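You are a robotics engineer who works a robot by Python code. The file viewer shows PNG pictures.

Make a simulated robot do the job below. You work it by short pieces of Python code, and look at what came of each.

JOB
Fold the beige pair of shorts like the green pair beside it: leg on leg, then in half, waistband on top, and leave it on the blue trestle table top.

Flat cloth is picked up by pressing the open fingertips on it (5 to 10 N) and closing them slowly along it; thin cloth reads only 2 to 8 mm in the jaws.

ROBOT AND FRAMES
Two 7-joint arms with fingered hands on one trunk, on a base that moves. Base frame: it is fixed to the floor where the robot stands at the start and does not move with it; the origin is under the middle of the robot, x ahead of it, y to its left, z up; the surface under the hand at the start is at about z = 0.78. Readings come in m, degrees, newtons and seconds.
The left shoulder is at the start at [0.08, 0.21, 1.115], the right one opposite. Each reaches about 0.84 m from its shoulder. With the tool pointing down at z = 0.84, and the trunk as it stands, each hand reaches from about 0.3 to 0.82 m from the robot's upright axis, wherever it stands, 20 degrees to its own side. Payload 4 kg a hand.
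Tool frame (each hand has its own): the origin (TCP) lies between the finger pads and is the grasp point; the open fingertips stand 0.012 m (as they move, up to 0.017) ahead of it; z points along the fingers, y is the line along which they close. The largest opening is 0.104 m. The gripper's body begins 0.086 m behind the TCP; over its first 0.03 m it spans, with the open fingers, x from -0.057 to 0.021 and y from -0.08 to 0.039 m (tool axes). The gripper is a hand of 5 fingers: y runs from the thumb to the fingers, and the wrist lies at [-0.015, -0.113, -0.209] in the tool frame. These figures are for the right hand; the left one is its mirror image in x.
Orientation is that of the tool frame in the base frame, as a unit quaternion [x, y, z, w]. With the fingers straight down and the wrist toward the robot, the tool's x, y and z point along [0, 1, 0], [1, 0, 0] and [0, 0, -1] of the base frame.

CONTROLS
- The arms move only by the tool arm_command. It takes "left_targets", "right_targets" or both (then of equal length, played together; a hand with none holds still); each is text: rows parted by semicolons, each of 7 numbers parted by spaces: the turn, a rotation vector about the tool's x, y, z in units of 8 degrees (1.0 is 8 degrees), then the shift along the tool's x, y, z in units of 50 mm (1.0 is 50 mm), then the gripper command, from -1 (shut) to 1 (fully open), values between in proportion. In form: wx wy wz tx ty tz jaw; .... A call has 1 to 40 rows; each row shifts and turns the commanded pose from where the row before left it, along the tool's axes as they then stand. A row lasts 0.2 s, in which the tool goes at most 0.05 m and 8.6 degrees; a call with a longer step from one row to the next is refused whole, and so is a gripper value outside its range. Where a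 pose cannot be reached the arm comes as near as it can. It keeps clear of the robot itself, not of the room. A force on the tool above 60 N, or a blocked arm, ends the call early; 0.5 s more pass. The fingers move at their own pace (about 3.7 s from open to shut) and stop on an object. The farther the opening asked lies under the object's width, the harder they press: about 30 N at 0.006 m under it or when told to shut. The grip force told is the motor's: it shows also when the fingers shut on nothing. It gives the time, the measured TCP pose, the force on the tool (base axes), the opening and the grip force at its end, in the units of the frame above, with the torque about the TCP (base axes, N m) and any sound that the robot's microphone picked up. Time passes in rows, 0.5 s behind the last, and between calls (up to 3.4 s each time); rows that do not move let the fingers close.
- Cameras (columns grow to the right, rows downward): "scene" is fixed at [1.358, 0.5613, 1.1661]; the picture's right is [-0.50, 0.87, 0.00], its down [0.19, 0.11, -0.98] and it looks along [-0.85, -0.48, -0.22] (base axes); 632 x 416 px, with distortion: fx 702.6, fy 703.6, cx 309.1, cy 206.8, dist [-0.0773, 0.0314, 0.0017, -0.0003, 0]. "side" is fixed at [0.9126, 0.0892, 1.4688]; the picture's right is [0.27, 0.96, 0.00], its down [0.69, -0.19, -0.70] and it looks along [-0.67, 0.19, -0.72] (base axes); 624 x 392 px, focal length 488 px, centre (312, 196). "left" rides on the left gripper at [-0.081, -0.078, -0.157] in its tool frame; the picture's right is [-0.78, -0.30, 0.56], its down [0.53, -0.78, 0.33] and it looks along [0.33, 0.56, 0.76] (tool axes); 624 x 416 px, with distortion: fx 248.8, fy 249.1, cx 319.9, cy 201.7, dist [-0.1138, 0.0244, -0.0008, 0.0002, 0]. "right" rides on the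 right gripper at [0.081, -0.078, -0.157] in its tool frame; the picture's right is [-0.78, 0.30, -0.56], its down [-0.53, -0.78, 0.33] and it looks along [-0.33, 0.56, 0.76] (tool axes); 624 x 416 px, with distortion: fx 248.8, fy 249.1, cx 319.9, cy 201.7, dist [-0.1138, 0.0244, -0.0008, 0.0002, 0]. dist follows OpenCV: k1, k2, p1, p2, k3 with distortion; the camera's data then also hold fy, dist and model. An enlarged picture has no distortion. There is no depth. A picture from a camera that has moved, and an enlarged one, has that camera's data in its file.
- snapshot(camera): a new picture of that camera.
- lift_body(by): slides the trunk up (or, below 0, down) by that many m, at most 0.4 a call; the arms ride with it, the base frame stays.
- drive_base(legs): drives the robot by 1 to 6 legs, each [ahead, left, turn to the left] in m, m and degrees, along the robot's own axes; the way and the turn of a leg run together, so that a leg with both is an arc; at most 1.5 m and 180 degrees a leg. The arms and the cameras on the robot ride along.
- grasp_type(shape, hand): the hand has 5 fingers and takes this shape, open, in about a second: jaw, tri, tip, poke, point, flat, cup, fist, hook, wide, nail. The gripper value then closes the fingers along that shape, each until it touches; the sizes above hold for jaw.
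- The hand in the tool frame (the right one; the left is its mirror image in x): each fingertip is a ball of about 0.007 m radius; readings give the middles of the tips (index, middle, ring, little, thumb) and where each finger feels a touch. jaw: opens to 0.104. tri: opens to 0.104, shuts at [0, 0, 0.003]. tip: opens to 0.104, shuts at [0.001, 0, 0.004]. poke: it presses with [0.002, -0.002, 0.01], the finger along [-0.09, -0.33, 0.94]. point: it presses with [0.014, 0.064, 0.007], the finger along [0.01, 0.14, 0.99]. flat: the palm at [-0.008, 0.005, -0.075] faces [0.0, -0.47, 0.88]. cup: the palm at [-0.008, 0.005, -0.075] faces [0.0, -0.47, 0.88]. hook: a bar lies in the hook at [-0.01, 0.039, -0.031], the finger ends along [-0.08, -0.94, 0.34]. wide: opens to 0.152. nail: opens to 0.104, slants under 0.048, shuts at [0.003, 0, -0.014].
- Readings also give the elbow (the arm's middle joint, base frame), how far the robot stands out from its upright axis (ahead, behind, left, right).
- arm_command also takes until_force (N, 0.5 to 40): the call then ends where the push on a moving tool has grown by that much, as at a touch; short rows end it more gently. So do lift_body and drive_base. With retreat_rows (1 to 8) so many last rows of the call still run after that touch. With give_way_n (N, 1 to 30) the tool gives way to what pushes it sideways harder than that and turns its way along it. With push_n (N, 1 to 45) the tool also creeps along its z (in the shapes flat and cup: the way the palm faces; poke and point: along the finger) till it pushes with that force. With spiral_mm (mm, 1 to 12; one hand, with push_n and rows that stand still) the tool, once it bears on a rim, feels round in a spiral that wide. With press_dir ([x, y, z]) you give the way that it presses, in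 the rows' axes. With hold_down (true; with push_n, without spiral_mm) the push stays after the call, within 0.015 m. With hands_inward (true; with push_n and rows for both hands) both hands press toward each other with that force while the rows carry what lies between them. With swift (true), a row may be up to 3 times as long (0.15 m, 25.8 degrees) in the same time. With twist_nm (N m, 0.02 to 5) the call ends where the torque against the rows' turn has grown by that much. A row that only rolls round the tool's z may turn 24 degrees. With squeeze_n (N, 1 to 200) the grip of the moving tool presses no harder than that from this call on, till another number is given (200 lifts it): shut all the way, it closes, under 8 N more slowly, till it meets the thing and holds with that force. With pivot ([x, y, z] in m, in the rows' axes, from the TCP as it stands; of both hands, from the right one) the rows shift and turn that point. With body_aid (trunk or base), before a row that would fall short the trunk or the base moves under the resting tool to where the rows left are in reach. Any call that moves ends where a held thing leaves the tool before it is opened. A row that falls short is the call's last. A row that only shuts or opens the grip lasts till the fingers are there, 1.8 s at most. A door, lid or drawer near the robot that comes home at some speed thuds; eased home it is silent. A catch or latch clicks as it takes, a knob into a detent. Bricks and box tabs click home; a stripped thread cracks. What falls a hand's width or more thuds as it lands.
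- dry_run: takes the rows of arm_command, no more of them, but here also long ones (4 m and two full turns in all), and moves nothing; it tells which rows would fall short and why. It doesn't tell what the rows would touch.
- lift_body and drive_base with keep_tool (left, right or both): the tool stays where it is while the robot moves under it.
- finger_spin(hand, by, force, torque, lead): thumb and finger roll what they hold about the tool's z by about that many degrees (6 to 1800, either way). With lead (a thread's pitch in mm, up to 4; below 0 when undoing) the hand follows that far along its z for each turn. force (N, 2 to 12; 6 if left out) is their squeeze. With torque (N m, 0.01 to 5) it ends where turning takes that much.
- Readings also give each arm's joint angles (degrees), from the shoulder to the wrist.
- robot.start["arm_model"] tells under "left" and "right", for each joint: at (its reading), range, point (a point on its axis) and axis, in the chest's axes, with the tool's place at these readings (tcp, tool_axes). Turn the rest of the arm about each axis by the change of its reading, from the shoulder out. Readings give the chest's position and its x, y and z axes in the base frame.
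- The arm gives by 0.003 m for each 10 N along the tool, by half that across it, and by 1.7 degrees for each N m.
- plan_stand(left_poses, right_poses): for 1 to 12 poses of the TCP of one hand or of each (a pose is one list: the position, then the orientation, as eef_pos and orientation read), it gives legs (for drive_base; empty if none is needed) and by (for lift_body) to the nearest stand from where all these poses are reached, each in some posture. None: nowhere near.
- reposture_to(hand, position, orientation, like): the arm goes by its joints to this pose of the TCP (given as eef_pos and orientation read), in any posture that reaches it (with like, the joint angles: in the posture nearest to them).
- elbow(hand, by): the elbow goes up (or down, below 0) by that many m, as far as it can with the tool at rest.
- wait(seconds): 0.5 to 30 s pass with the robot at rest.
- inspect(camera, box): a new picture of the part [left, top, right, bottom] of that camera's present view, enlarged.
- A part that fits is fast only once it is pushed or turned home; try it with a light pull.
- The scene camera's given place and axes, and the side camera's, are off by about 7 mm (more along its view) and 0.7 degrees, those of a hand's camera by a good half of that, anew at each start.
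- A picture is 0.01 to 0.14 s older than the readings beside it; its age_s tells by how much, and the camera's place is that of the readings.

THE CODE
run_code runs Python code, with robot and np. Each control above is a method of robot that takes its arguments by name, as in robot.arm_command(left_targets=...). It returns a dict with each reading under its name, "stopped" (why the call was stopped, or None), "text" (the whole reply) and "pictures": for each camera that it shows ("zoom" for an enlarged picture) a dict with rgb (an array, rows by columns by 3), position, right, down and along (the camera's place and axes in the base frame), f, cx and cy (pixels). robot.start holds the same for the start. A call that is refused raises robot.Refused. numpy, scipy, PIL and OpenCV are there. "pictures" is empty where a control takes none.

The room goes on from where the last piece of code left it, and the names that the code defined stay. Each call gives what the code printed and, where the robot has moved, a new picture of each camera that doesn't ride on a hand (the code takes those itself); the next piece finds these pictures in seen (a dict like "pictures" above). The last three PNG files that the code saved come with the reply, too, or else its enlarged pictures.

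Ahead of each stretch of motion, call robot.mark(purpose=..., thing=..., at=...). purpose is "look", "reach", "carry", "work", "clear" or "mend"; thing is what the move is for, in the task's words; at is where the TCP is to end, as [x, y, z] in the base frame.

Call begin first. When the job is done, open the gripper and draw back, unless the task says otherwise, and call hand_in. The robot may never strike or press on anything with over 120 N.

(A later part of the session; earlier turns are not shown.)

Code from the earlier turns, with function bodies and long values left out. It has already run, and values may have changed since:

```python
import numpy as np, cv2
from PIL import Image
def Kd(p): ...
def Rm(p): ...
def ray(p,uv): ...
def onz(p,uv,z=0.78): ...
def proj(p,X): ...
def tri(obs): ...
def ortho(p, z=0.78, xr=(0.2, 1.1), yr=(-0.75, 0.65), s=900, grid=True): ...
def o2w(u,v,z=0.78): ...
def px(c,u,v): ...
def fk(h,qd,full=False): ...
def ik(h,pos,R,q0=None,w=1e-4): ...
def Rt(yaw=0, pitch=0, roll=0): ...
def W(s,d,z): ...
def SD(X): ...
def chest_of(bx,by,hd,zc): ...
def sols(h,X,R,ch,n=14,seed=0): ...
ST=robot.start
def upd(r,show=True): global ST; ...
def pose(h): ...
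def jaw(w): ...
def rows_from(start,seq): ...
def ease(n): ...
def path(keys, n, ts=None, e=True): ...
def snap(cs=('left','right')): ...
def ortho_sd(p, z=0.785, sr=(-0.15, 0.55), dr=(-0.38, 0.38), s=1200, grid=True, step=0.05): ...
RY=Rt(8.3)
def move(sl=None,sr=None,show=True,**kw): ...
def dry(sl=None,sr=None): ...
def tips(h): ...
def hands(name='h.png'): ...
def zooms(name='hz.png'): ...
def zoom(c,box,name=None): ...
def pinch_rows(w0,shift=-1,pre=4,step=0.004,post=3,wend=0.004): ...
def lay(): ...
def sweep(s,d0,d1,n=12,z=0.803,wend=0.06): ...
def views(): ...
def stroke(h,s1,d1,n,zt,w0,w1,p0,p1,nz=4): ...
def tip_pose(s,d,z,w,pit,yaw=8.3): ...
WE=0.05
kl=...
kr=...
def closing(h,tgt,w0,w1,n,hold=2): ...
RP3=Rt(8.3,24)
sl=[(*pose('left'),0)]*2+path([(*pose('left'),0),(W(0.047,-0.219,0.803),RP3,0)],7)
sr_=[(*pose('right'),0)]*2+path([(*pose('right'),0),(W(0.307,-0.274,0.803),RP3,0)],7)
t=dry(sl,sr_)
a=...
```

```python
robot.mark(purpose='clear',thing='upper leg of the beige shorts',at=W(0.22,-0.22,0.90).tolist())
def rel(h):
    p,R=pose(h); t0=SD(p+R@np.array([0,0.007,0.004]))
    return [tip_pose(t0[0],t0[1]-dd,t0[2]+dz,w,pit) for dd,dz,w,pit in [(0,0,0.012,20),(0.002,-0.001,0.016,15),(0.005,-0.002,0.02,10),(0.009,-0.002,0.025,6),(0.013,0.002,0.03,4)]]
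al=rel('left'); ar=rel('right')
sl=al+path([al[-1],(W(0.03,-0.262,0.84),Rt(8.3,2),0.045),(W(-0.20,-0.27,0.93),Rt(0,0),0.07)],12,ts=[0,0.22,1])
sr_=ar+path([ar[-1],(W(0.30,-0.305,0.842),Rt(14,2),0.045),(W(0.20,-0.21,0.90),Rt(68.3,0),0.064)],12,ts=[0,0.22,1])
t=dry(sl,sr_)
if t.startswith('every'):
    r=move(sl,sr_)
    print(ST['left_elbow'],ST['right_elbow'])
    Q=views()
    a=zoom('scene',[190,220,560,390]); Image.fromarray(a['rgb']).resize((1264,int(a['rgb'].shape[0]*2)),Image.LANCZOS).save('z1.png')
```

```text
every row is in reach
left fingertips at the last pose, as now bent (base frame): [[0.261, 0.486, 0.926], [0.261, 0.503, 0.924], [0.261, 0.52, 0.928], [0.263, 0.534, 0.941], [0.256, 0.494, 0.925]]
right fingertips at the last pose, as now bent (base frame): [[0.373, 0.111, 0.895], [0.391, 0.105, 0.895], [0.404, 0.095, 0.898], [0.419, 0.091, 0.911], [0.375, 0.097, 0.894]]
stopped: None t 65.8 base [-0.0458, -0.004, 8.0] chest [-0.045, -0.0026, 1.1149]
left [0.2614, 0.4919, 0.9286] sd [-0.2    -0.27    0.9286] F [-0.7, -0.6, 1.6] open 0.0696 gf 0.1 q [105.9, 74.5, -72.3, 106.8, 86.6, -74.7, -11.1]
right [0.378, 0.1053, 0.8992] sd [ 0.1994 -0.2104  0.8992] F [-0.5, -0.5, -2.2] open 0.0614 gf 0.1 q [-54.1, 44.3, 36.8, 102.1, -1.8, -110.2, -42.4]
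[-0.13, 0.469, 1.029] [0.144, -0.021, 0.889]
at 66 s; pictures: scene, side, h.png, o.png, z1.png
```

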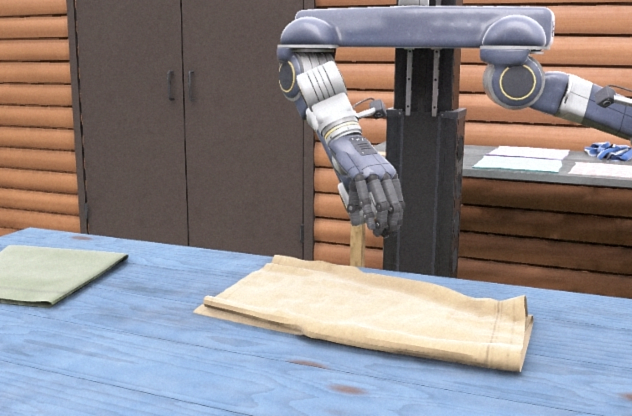

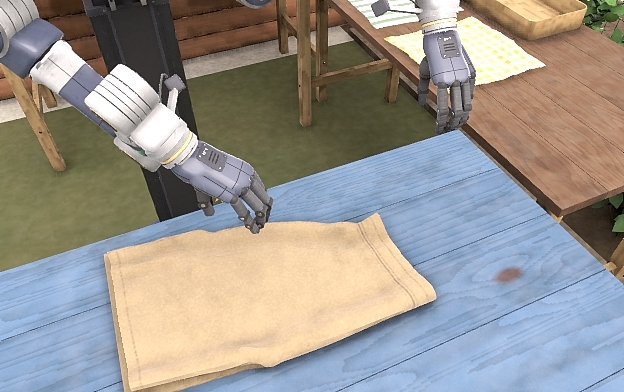

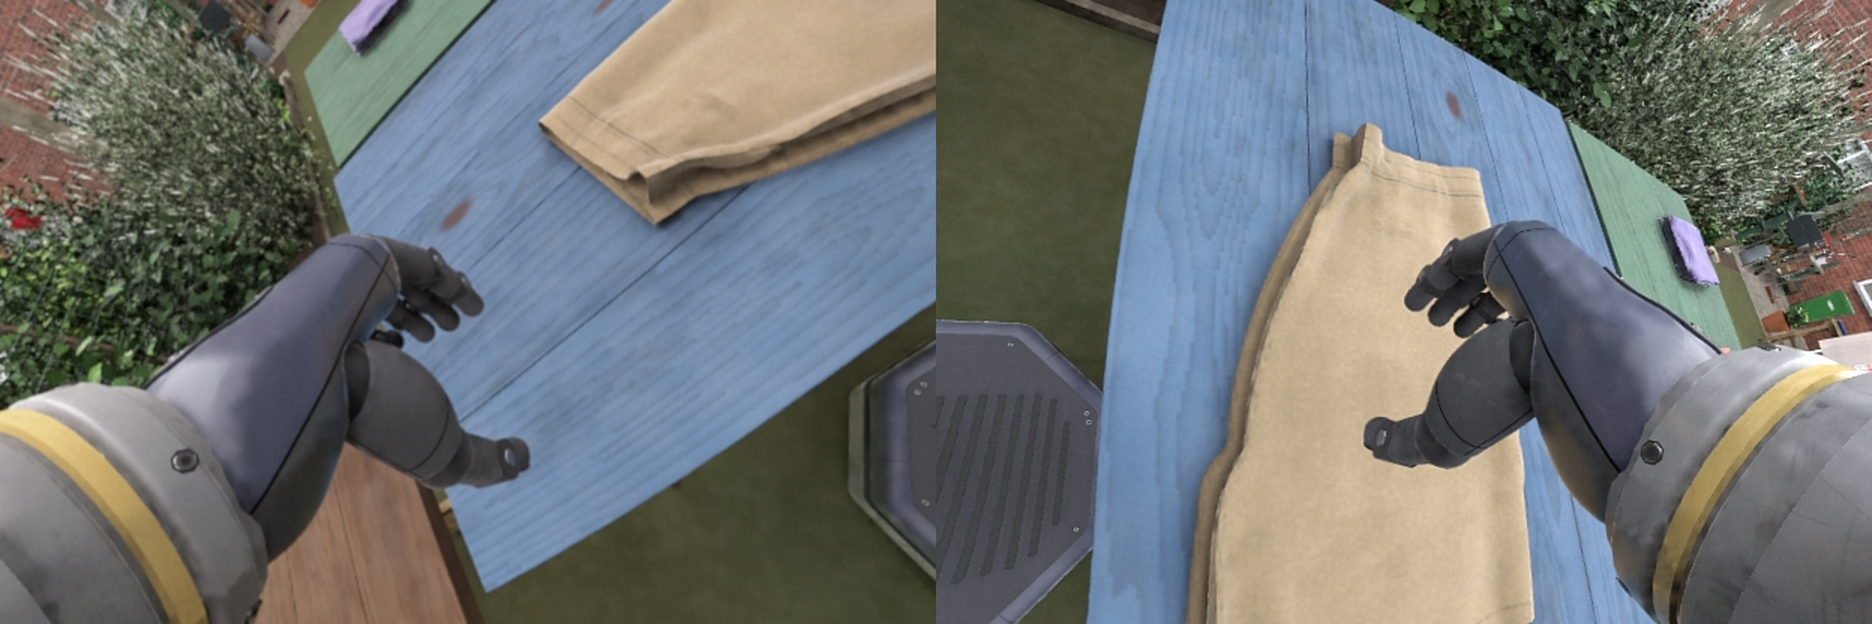

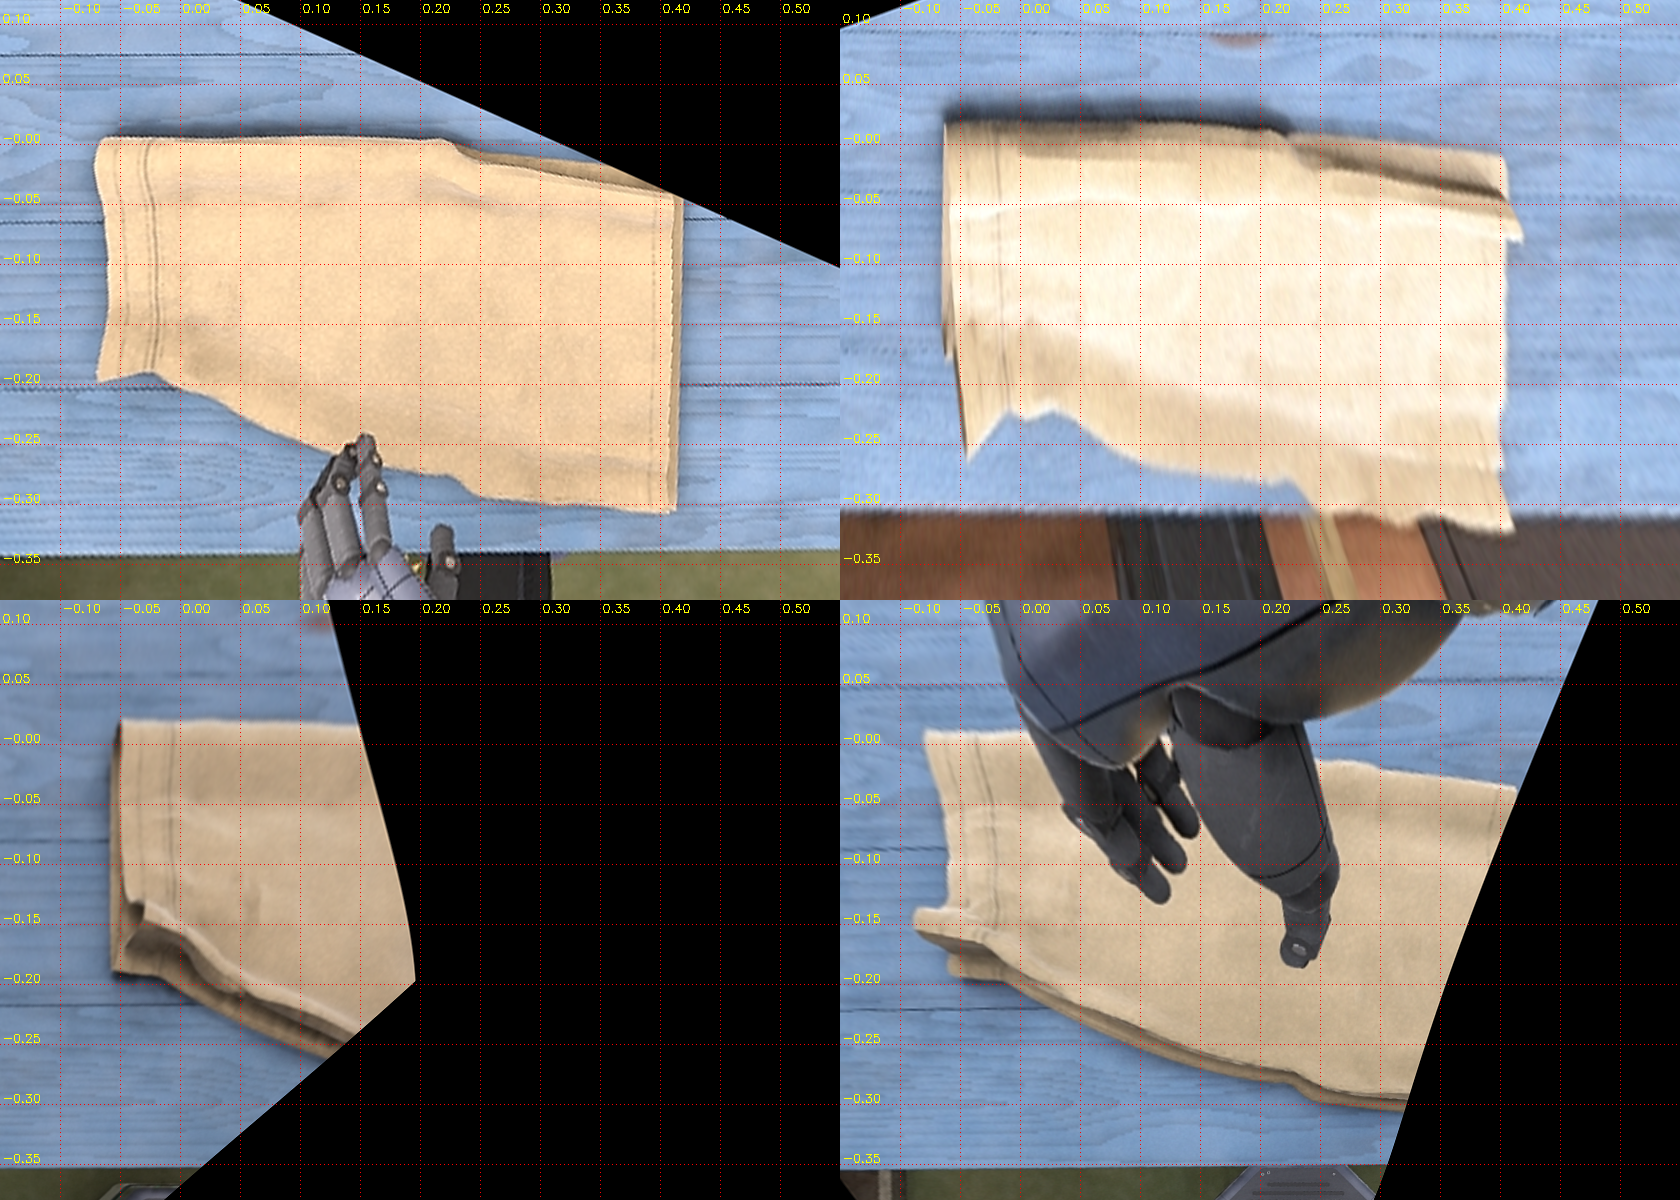

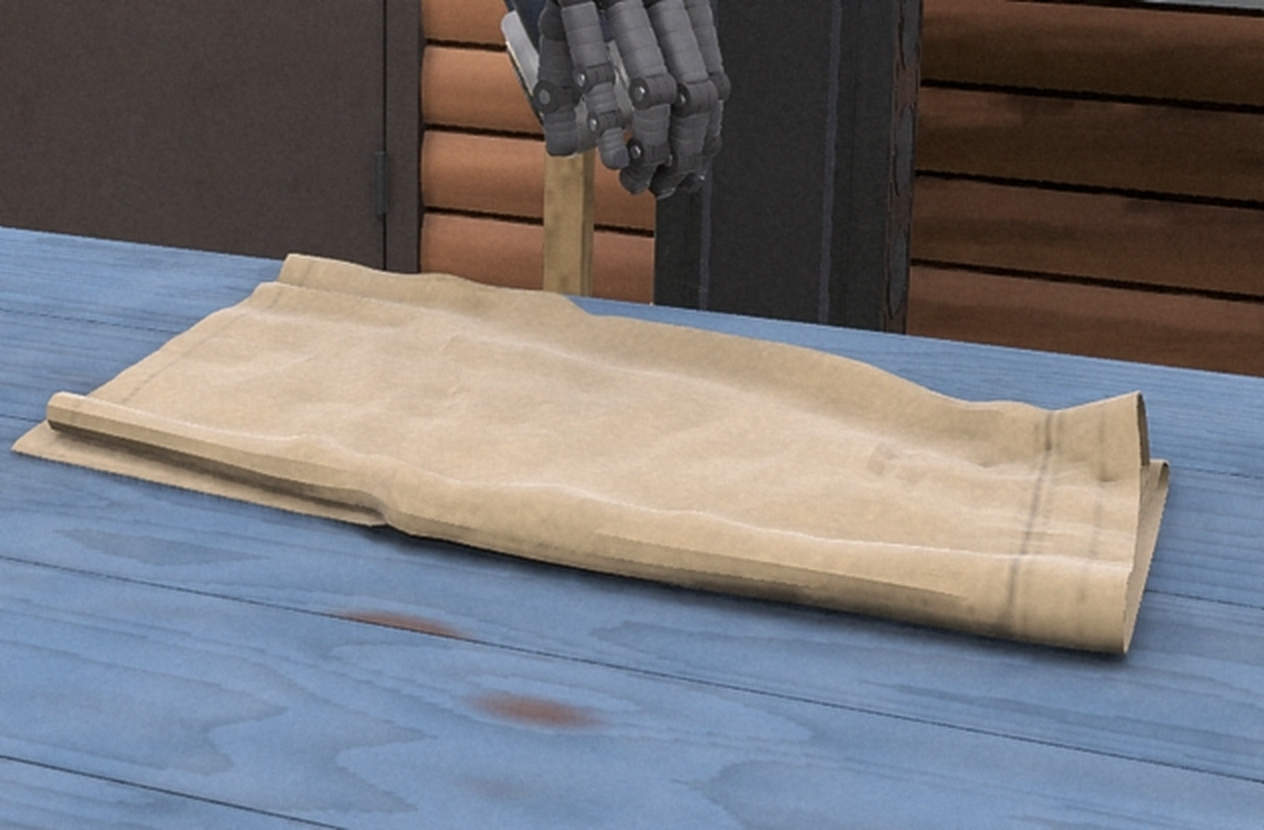

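```python
a=zoom('left',[345,50,485,165]); b=zoom('scene',[450,280,560,385])
Image.fromarray(np.hstack([cv2.resize(x['rgb'],(int(x['rgb'].shape[1]*600/x['rgb'].shape[0]),600)) for x in (a,b)])).save('z1.png')
print(SD([*ST['robot x, y, heading'][:2],0]))
def chk(h,poses,sb,db,zc,q0):
    b=W(sb,db,0); ch=chest_of(b[0],b[1],8.0,zc); out=[]
    for X,R in poses:
        S=sols(h,X,R,ch,n=8); S=[x for x in S if x[0][5]<0]
        S.sort(key=lambda t:-t[1]); out.append((round(S[0][1]),S[0][0].round(0).tolist()) if S else None)
    return out
poses=[(W(-0.02,-0.09,0.795),Rt(98.3,0)),(W(0.17,-0.09,0.96),Rt(98.3,20)),(W(0.34,-0.09,0.825),Rt(98.3,40)),(W(0.46,-0.09,0.815),Rt(98.3,-10))]
for sb,db,zc in [(0.245,-0.52,1.115),(0.17,-0.56,1.115),(0.17,-0.54,1.2),(0.10,-0.60,1.115)]:
    print(sb,db,zc)
    for o in chk('right',poses,sb,db,zc,None): print('   ',o)
```

```text
[ 0.24639453 -0.64553     0.        ]
0.245 -0.52 1.115
    (46, [-20.0, 78.0, -94.0, 49.0, 101.0, -46.0, -29.0])
    (3, [20.0, 121.0, -124.0, 93.0, -160.0, -31.0, -95.0])
    (3, [47.0, 88.0, -134.0, 80.0, -161.0, -59.0, -133.0])
    (3, [-36.0, 75.0, 91.0, 93.0, -60.0, -112.0, -145.0])
0.17 -0.56 1.115
    (47, [-7.0, 77.0, -93.0, 55.0, 102.0, -49.0, -36.0])
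    (3, [28.0, 120.0, -127.0, 86.0, -161.0, -45.0, -100.0])
    (3, [47.0, 88.0, -137.0, 63.0, -161.0, -75.0, -130.0])
    (3, [-19.0, 76.0, 88.0, 78.0, -61.0, -112.0, -146.0])
0.17 -0.54 1.2
    (50, [-9.0, 68.0, -96.0, 52.0, 100.0, -41.0, -40.0])
    (3, [27.0, 109.0, -131.0, 89.0, -161.0, -36.0, -111.0])
    (3, [44.0, 76.0, -142.0, 54.0, -161.0, -77.0, -138.0])
    (3, [-19.0, 55.0, 80.0, 76.0, -37.0, -112.0, -140.0])
0.1 -0.6 1.115
    (48, [2.0, 76.0, -90.0, 56.0, 105.0, -54.0, -46.0])
    (3, [31.0, 118.0, -132.0, 75.0, -161.0, -58.0, -104.0])
    (3, [43.0, 83.0, -138.0, 39.0, -161.0, -92.0, -126.0])
    (3, [-2.0, 74.0, 79.0, 58.0, -55.0, -112.0, -141.0])
at 66 s; pictures: z1.png
```

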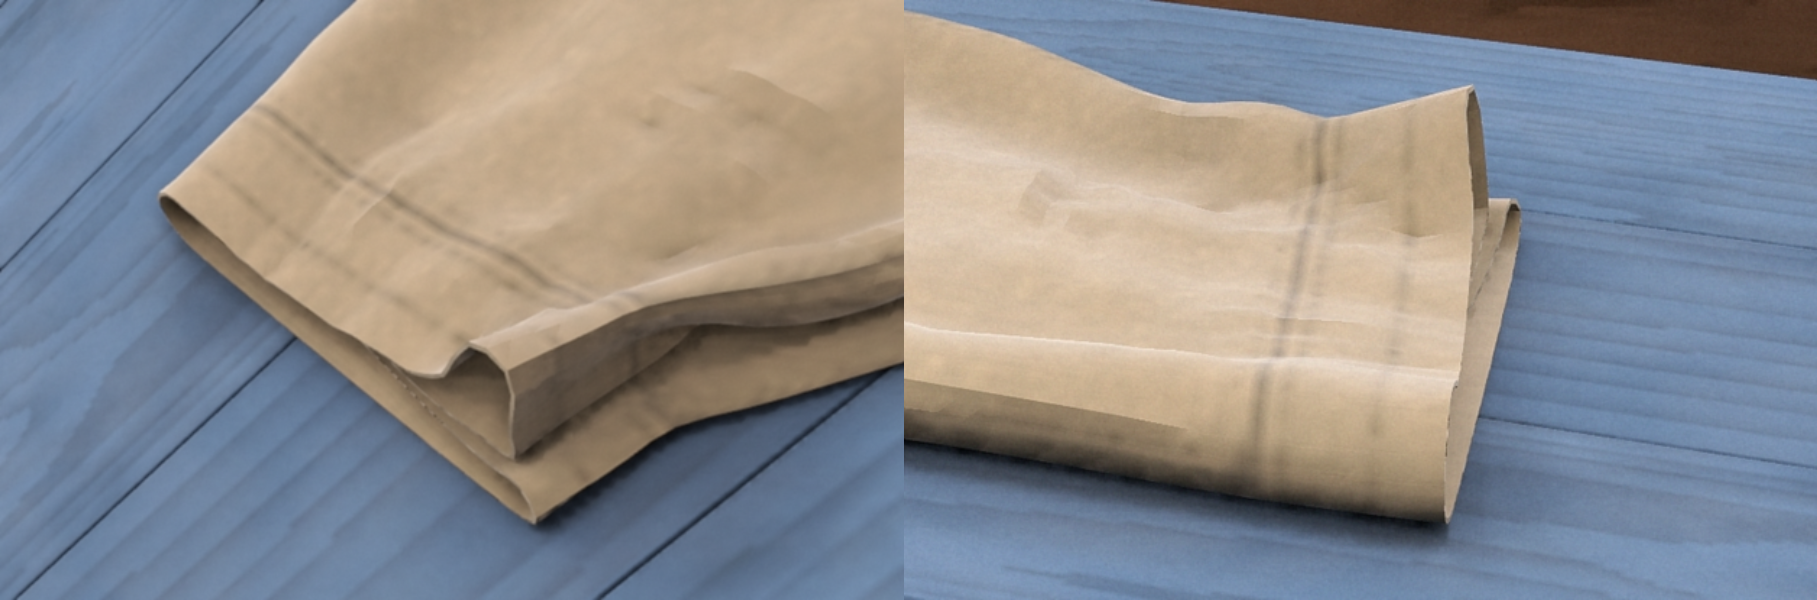

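```python
YA=8.3-90
poses=[(W(-0.02,-0.09,0.795),Rt(YA,0)),(W(0.17,-0.09,0.96),Rt(YA,-10)),(W(0.34,-0.09,0.825),Rt(YA,-40)),(W(0.46,-0.09,0.815),Rt(YA,10))]
for sb,db,zc in [(0.246,-0.645,1.115),(0.246,-0.55,1.115),(0.33,-0.56,1.115),(0.30,-0.55,1.2)]:
    print(sb,db,zc)
    for o in chk('left',poses,sb,db,zc,None): print('   ',o)
def planA(sg=-0.018,dg=-0.088):
    a=path([(*pose('left'),0.07),(W(sg-0.03,dg-0.02,0.86),Rt(YA+15,0),0.064),(W(sg,dg,0.80),Rt(YA,0),0.064)],14,ts=[0,0.75,1])
    b=path([a[-1],(W(0.04,dg,0.90),Rt(YA,-3),0),(W(0.17,dg,0.955),Rt(YA,-12),0),(W(0.28,dg,0.89),Rt(YA,-28),0),(W(0.335,dg,0.825),Rt(YA,-40),0)],18)
    return a,b
a,b=planA()
t=dry(a+b,None)
```

```text
0.246 -0.645 1.115
    (22, [40.0, 64.0, -59.0, 48.0, 88.0, -93.0, -89.0])
    (20, [20.0, 82.0, -59.0, 60.0, 89.0, -95.0, -50.0])
    None
    (25, [-18.0, 70.0, -52.0, 27.0, 88.0, -61.0, -63.0])
0.246 -0.55 1.115
    (21, [60.0, 56.0, -68.0, 77.0, 88.0, -94.0, -79.0])
    (20, [30.0, 78.0, -62.0, 87.0, 92.0, -95.0, -34.0])
    (34, [-18.0, 90.0, -106.0, 48.0, 100.0, -81.0, -25.0])
    (60, [-6.0, 61.0, -66.0, 62.0, 80.0, -55.0, -38.0])
0.33 -0.56 1.115
    (15, [61.0, 60.0, -63.0, 62.0, 88.0, -100.0, -92.0])
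    (15, [41.0, 77.0, -60.0, 85.0, 94.0, -100.0, -45.0])
    (30, [-3.0, 94.0, -109.0, 64.0, 101.0, -77.0, -25.0])
    (54, [9.0, 57.0, -68.0, 72.0, 82.0, -61.0, -43.0])
0.3 -0.55 1.2
    (24, [61.0, 51.0, -69.0, 61.0, 84.0, -91.0, -97.0])
    (25, [41.0, 68.0, -70.0, 90.0, 87.0, -90.0, -46.0])
    (34, [-10.0, 83.0, -113.0, 55.0, 97.0, -70.0, -25.0])
    (60, [3.0, 50.0, -69.0, 62.0, 81.0, -52.0, -50.0])
left hand would fall short: row 30, 31, 32 (row 30: the arm would meet the other arm; short by 0.006 m and 1.0 degrees; no clear posture reaches the last pose from here; it does with the base 0.0 m ahead and -0.1 to the left; it does with the tool turned by [-30.0, -4.0, 0.0] degrees about the base axes; with body_aid the robot looks for a place from which the rows are in reach)
left fingertips at the last pose, as now bent (base frame): [[0.518, -0.04, 0.794], [0.534, -0.038, 0.794], [0.552, -0.038, 0.795], [0.566, -0.042, 0.807], [0.514, 0.024, 0.849]]
at 66 s; pictures: scene, side
```

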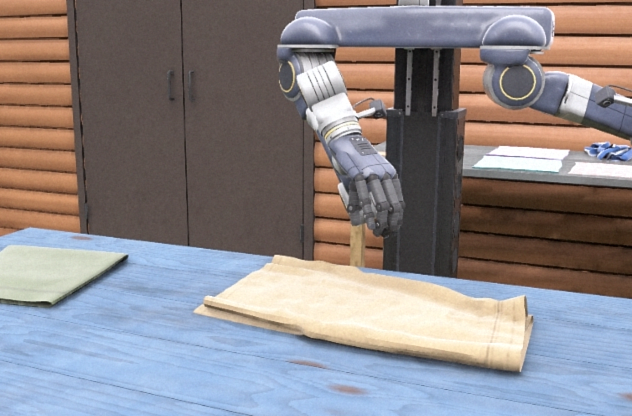

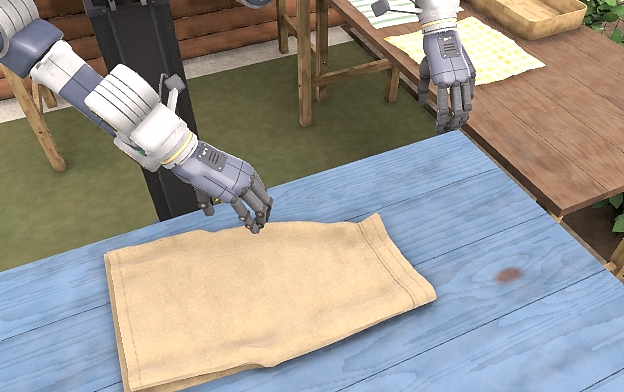

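```python
SG,DG,W2=-0.009,-0.096,0.062
robot.mark(purpose='reach',thing='waistband of the beige shorts',at=W(SG,DG,0.825).tolist())
r=upd(robot.drive_base(legs=[[0.09,-0.02,0]]))
sl=path([(*pose('left'),0.07),(W(SG-0.03,DG-0.012,0.872),Rt(YA+14,0),W2),(W(SG,DG,0.825),Rt(YA,0),W2)],14,ts=[0,0.76,1])
sr_=path([(*pose('right'),0.064),(W(0.64,-0.24,0.94),Rt(25,0),0.064)],14)
b=path([sl[-1],(W(0.04,DG,0.90),Rt(YA,-3),0),(W(0.17,DG,0.955),Rt(YA,-12),0),(W(0.28,DG,0.89),Rt(YA,-28),0),(W(0.335,DG,0.825),Rt(YA,-40),0)],18)
t=dry(sl+b,sr_+[sr_[-1]]*18)
if t.startswith('every'):
    r=move(sl,sr_)
    print(tips('left'))
    Q=views()
    zoom('left',[230,130,450,330],'z1.png')
```

```text
stopped: None t 67.5 base [0.0441, -0.0152, 7.9] chest [0.0462, -0.0103, 1.1149]
left [0.3526, 0.4842, 0.9288] sd [-0.1792 -0.1808  0.9288] F [-0.2, -0.9, -0.4] open 0.0696 gf 0.1 q [105.9, 74.5, -72.3, 106.9, 86.6, -74.7, -11.1]
right [0.4695, 0.097, 0.9001] sd [ 0.2208 -0.121   0.9001] F [0.0, 0.7, -1.3] open 0.0614 gf 0.0 q [-54.0, 44.4, 36.8, 102.2, -1.8, -110.3, -42.4]
every row is in reach
left fingertips at the last pose, as now bent (base frame): [[0.509, -0.042, 0.795], [0.525, -0.04, 0.794], [0.543, -0.04, 0.796], [0.557, -0.044, 0.807], [0.505, 0.022, 0.849]]
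right fingertips at the last pose, as now bent (base frame): [[0.444, -0.313, 0.935], [0.452, -0.328, 0.935], [0.459, -0.344, 0.939], [0.468, -0.356, 0.951], [0.377, -0.351, 0.936]]
Traceback (most recent call last):
  File "code33", line 10, in <module>
    r=move(sl,sr_)
  File "code9", line 10, in move
    return upd(robot.arm_command(**a,**kw),show)
               ~~~~~~~~~~~~~~~~~^^^^^^^^^^
Refused: row 7 steps farther than a row can; nothing moved
at 68 s; pictures: scene, side
```

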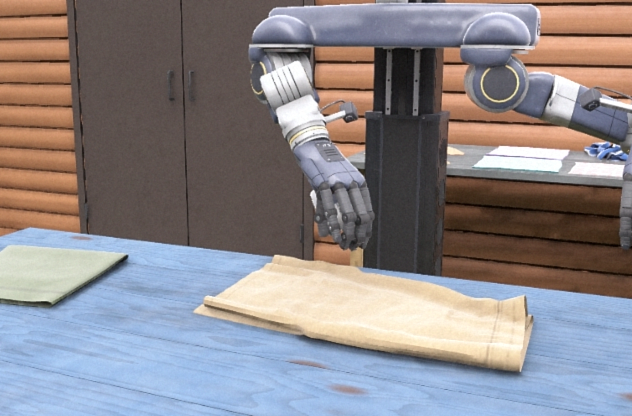

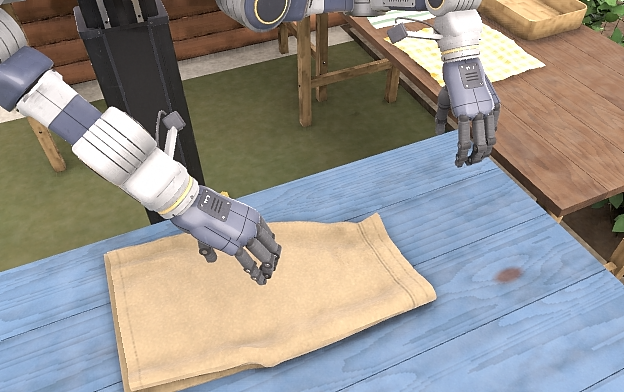

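```python
sl=path([(*pose('left'),0.07),(W(SG-0.03,DG-0.012,0.872),Rt(YA+14,0),W2),(W(SG,DG,0.825),Rt(YA,0),W2)],16,ts=[0,0.76,1])
sr_=path([(*pose('right'),0.064),(W(0.64,-0.24,0.94),Rt(25,0),0.064)],16)
r=move(sl,sr_)
print(tips('left'))
Q=views()
zoom('left',[230,130,450,330],'z1.png');
```

```text
stopped: None t 71.3 base [0.0441, -0.0152, 7.9] chest [0.0475, -0.0114, 1.1143]
left [0.4614, 0.3275, 0.8241] sd [-0.0084 -0.0958  0.8241] F [1.3, -0.7, 0.1] open 0.0625 gf 0.0 q [64.2, 67.9, -79.3, 78.8, 102.1, -87.3, -77.5]
right [0.4118, -0.3354, 0.9399] sd [ 0.6404 -0.2406  0.9399] F [-1.3, 0.1, -1.6] open 0.0614 gf 0.0 q [-5.2, 108.1, 90.3, 123.5, -78.1, -105.6, -132.4]
[[ 0.029  -0.1015  0.8191]
 [ 0.031  -0.0842  0.8206]
 [ 0.0305 -0.0682  0.8225]
 [ 0.0322 -0.0532  0.8366]
 [-0.0479 -0.096   0.8217]]
at 71 s; pictures: scene, side, h.png, o.png, z1.png
```

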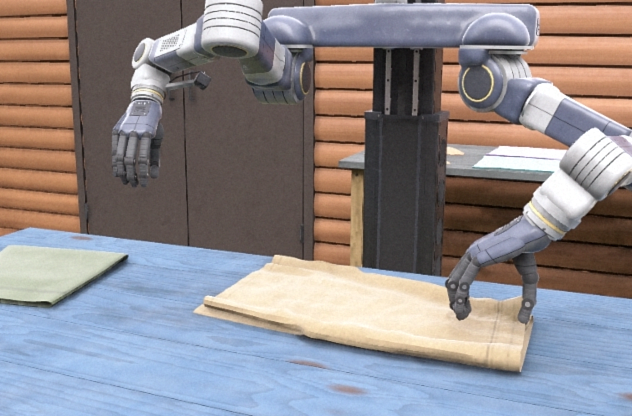

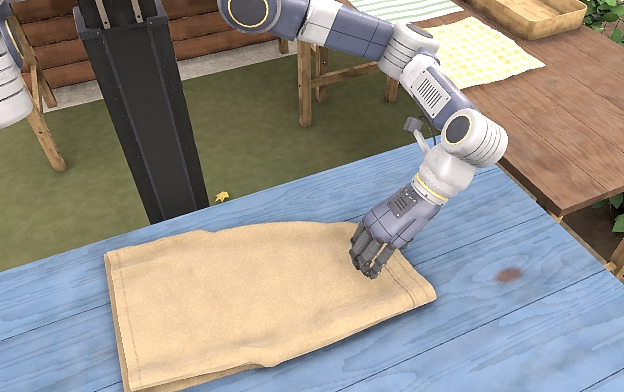

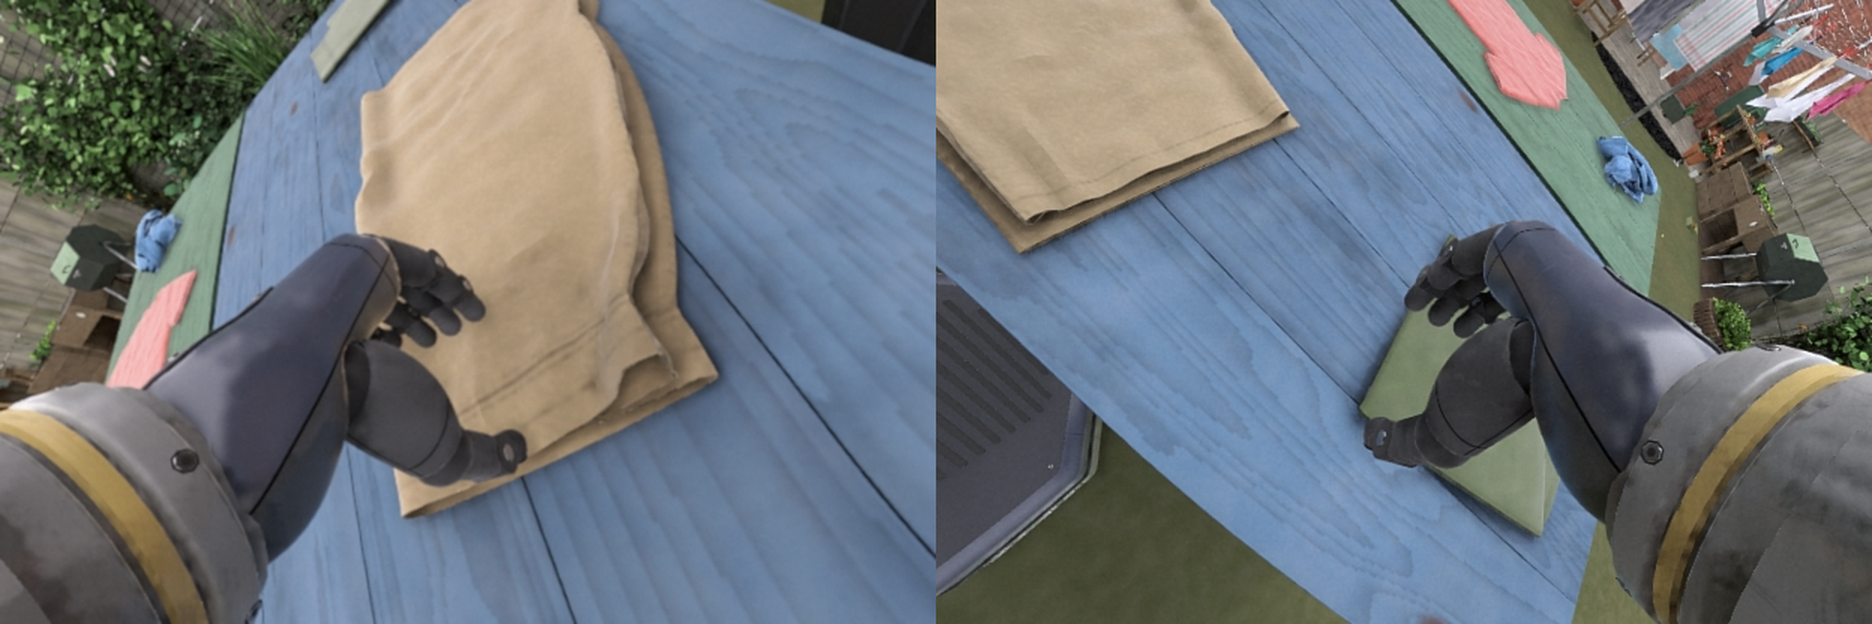

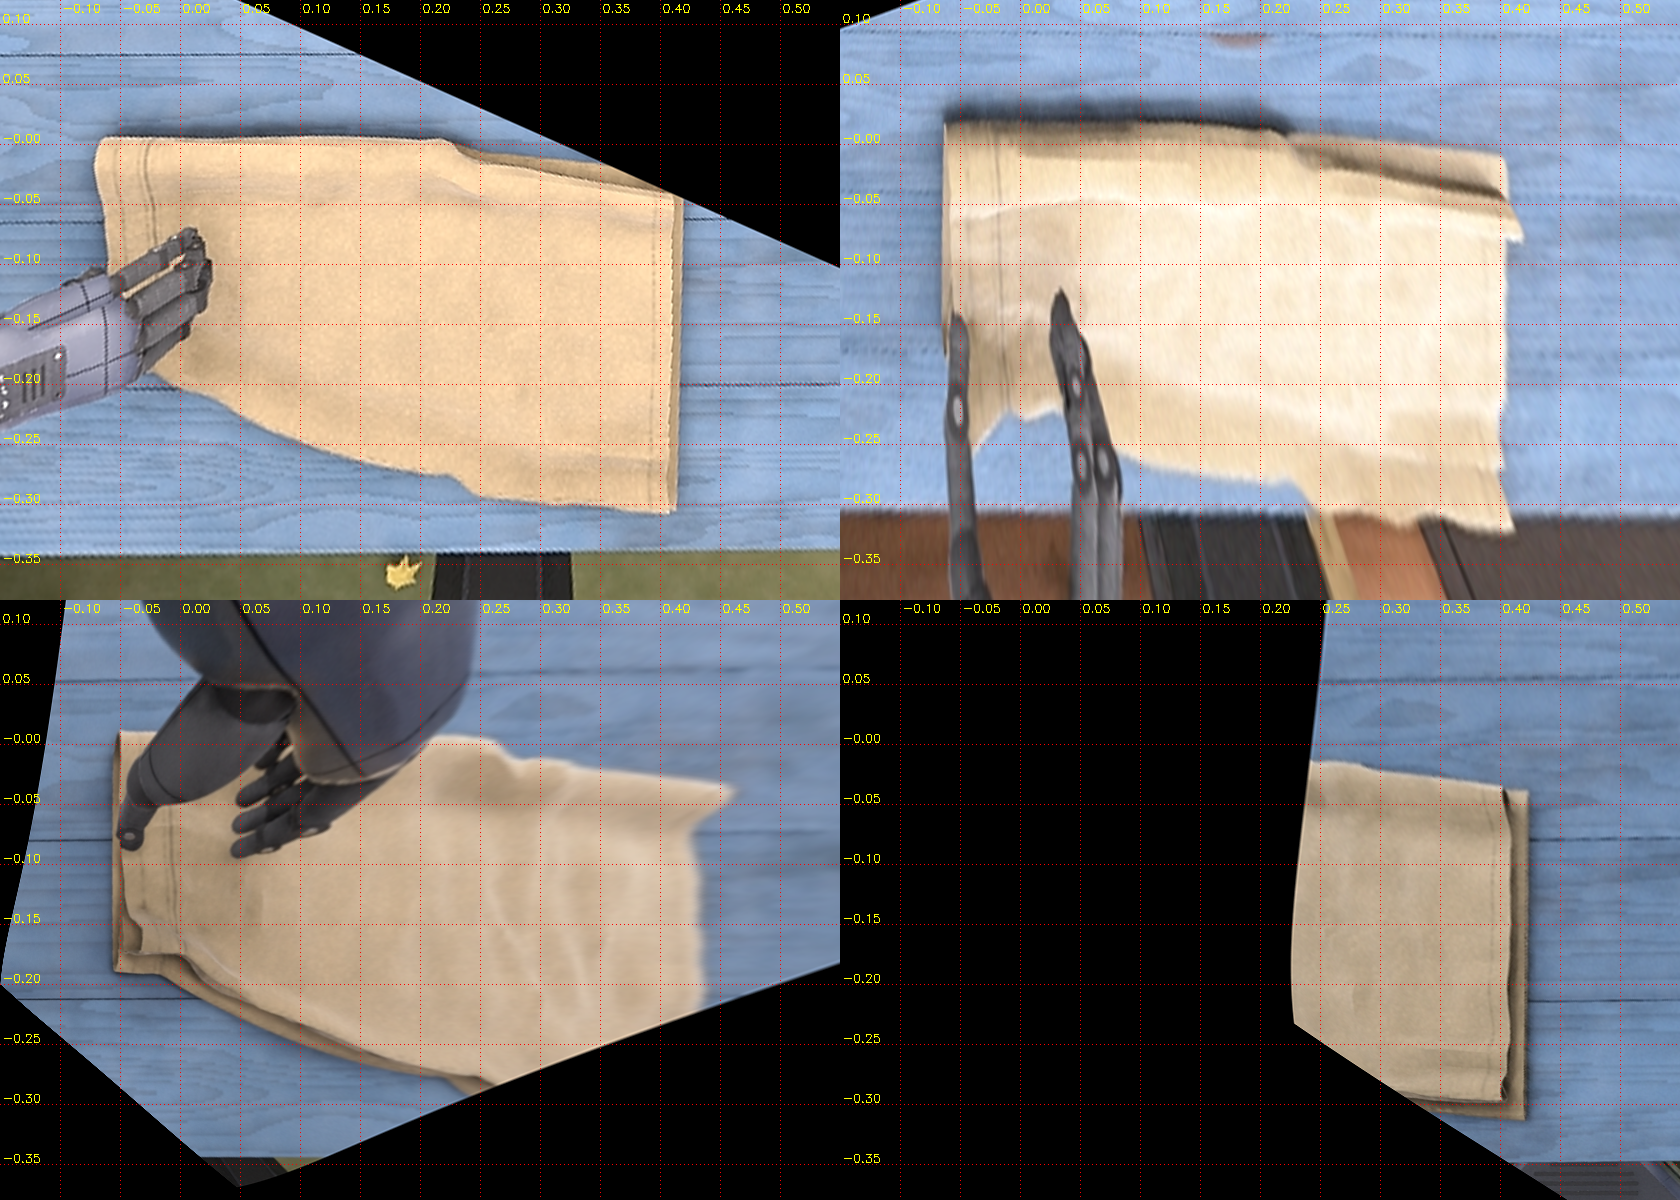

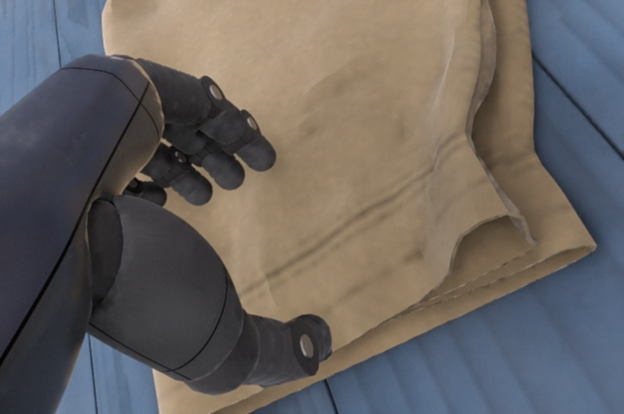

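```python
SG=-0.005
robot.mark(purpose='reach',thing='waistband of the beige shorts',at=W(SG+0.02,DG,0.796).tolist())
r=move(path([(*pose('left'),W2),(W(SG,DG,0.80),Rt(YA,2),W2)],3),None)
r=upd(robot.arm_command(left_targets=pinch_rows(W2,shift=0.8,pre=5,post=2,wend=0.005),push_n=8,squeeze_n=10))
print(ST['left_fingertips'],tips('left'))
a=zoom('left',[250,140,450,310]); b=zoom('scene',[430,260,570,385]); c=zoom('side',[330,195,450,320])
Image.fromarray(np.hstack([cv2.resize(x['rgb'],(int(x['rgb'].shape[1]*520/x['rgb'].shape[0]),520)) for x in (a,b,c)])).save('z1.png')
```

```text
stopped: None t 72.5 base [0.0441, -0.0152, 7.9] chest [0.0476, -0.0115, 1.1143]
left [0.4612, 0.3241, 0.8004] sd [-0.0051 -0.0965  0.8004] F [0.4, 0.5, 0.9] open 0.0625 gf 0.1 q [64.3, 64.5, -80.0, 76.5, 101.4, -86.4, -80.6]
right [0.4118, -0.3351, 0.9398] sd [ 0.6401 -0.2405  0.9398] F [-1.2, -0.2, -1.5] open 0.0614 gf 0.0 q [-5.2, 108.0, 90.3, 123.5, -78.2, -105.6, -132.4]
stopped: None t 77.2 base [0.0441, -0.0152, 7.9] chest [0.0467, -0.0118, 1.1143]
left [0.4647, 0.302, 0.7946] sd [ 0.0173 -0.0962  0.7946] F [-2.4, 2.1, 9.5] open 0.0133 gf 9.7 q [62.8, 62.9, -80.3, 78.4, 99.5, -84.4, -78.0]
right [0.4115, -0.3353, 0.9398] sd [ 0.6402 -0.2408  0.9398] F [-1.3, 0.1, -1.7] open 0.0614 gf 0.1 q [-5.2, 108.0, 90.4, 123.4, -78.1, -105.6, -132.3]
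[[-0.0056, 0.0121, 0.0044], [0.0112, 0.0122, 0.0028], [0.0282, 0.0109, 0.0006], [0.0417, 0.0112, -0.0119], [-0.0017, -0.0112, 0.0014]] [[ 0.0295 -0.1018  0.7906]
 [ 0.0296 -0.085   0.7922]
 [ 0.0282 -0.068   0.7944]
 [ 0.028  -0.0545  0.8069]
 [ 0.0061 -0.0979  0.7928]]
at 77 s; pictures: scene, side
```

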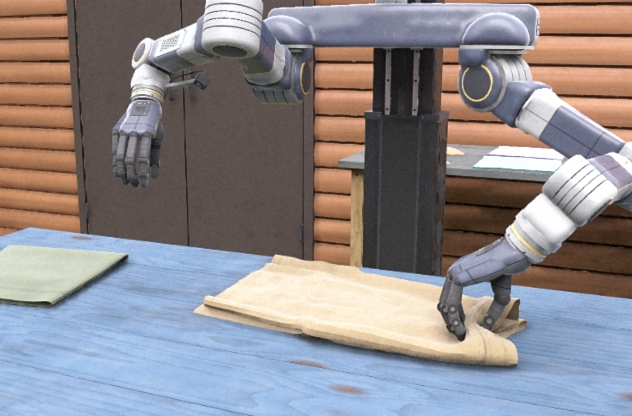

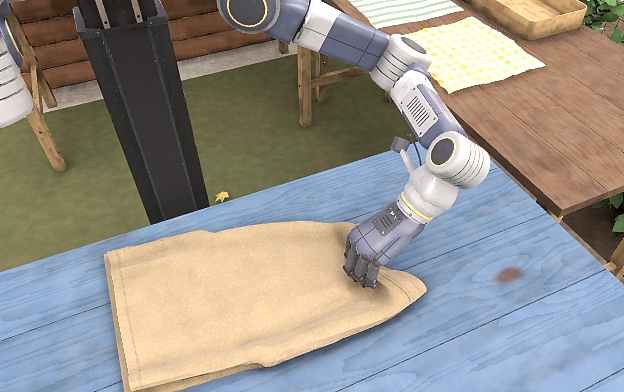

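```python
a=zoom('left',[250,140,450,310]); b=zoom('scene',[430,260,570,385])
Image.fromarray(np.hstack([cv2.resize(x['rgb'],(int(x['rgb'].shape[1]*700/x['rgb'].shape[0]),700)) for x in (a,b)])).save('z2.png')
```

```text
at 77 s; pictures: none, as the robot has not moved
```

View /workdir/runs/start0/z2.png

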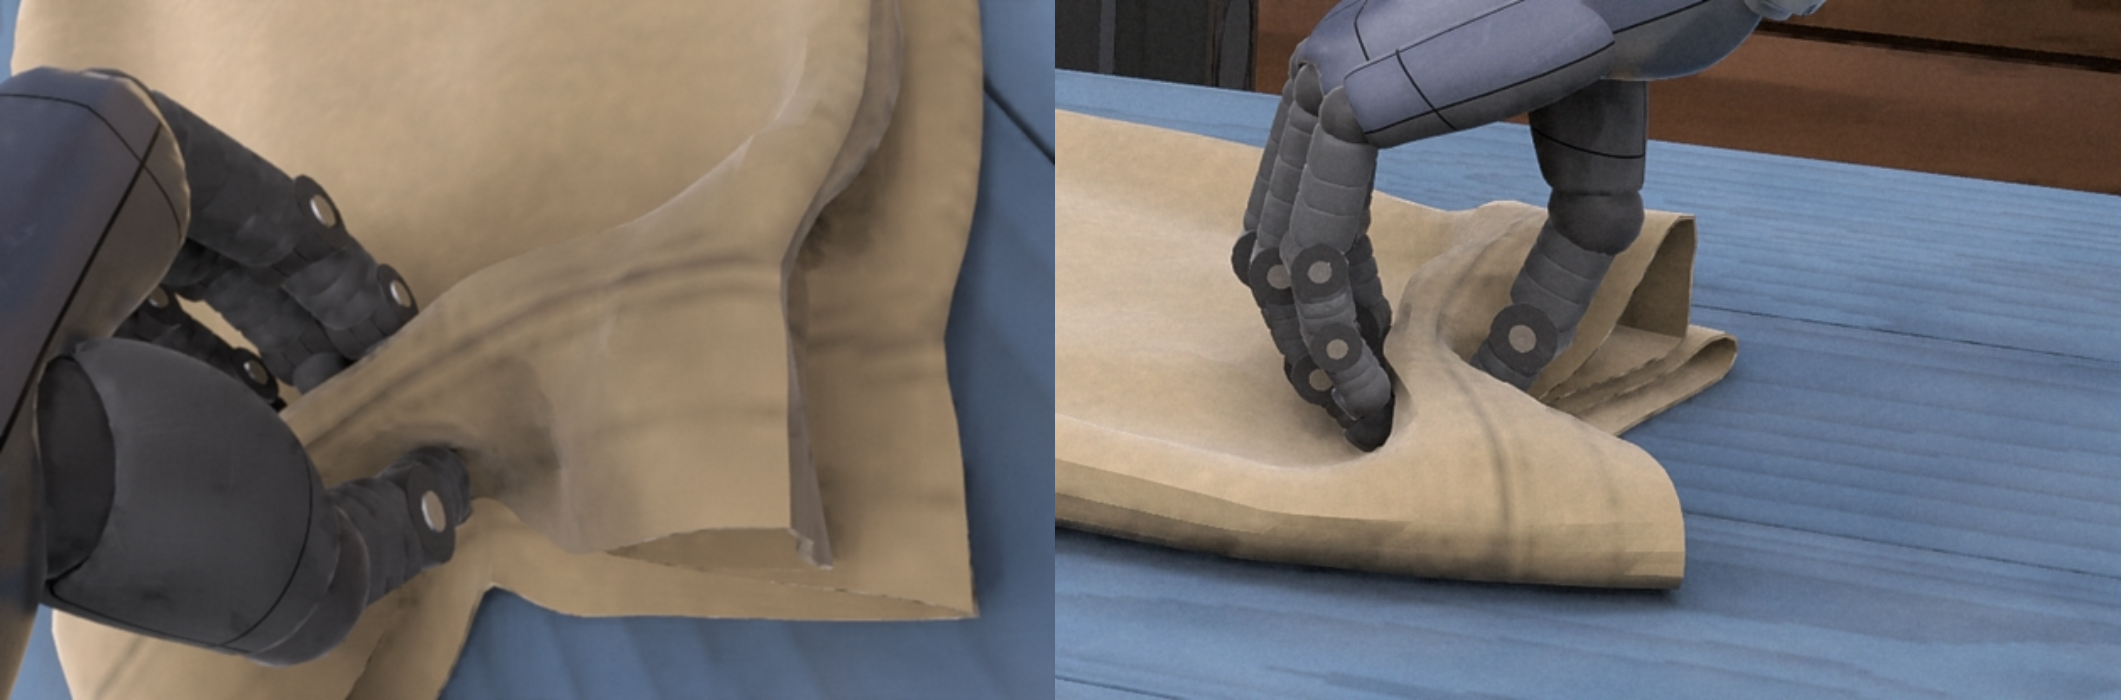

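```python
robot.mark(purpose='work',thing='waistband of the beige shorts',at=W(0.042,DG,0.858).tolist())
sl=path([(*pose('left'),0.004),(W(0.022,DG,0.82),Rt(YA,0),0.004),(W(0.042,DG,0.858),Rt(YA,-4),0.004)],7)
r=move(sl,None,squeeze_n=10)
def duo(specs,name='z1.png',H=560):
    ims=[zoom(c,b)['rgb'] for c,b in specs]
    im=np.hstack([cv2.resize(x,(int(x.shape[1]*H/x.shape[0]),H),interpolation=cv2.INTER_CUBIC) for x in ims])
    if im.shape[1]>1850: im=cv2.resize(im,(1850,int(H*1850/im.shape[1])),interpolation=cv2.INTER_AREA)
    Image.fromarray(im).save(name)
duo([('left',[250,130,480,330]),('scene',[400,230,570,385])])
```

```text
stopped: None t 79.5 base [0.0441, -0.0152, 7.9] chest [0.0476, -0.0116, 1.1134]
left [0.4686, 0.2769, 0.8545] sd [ 0.0427 -0.096   0.8545] F [-1.2, 0.4, 0.1] open 0.0107 gf 10.1 q [58.7, 70.7, -77.4, 86.1, 99.9, -86.3, -64.6]
right [0.4119, -0.3351, 0.9398] sd [ 0.6401 -0.2404  0.9398] F [-1.0, -0.1, -1.5] open 0.0614 gf 0.1 q [-5.2, 108.2, 90.1, 123.4, -78.4, -105.7, -132.4]
at 80 s; pictures: scene, side, z1.png
```

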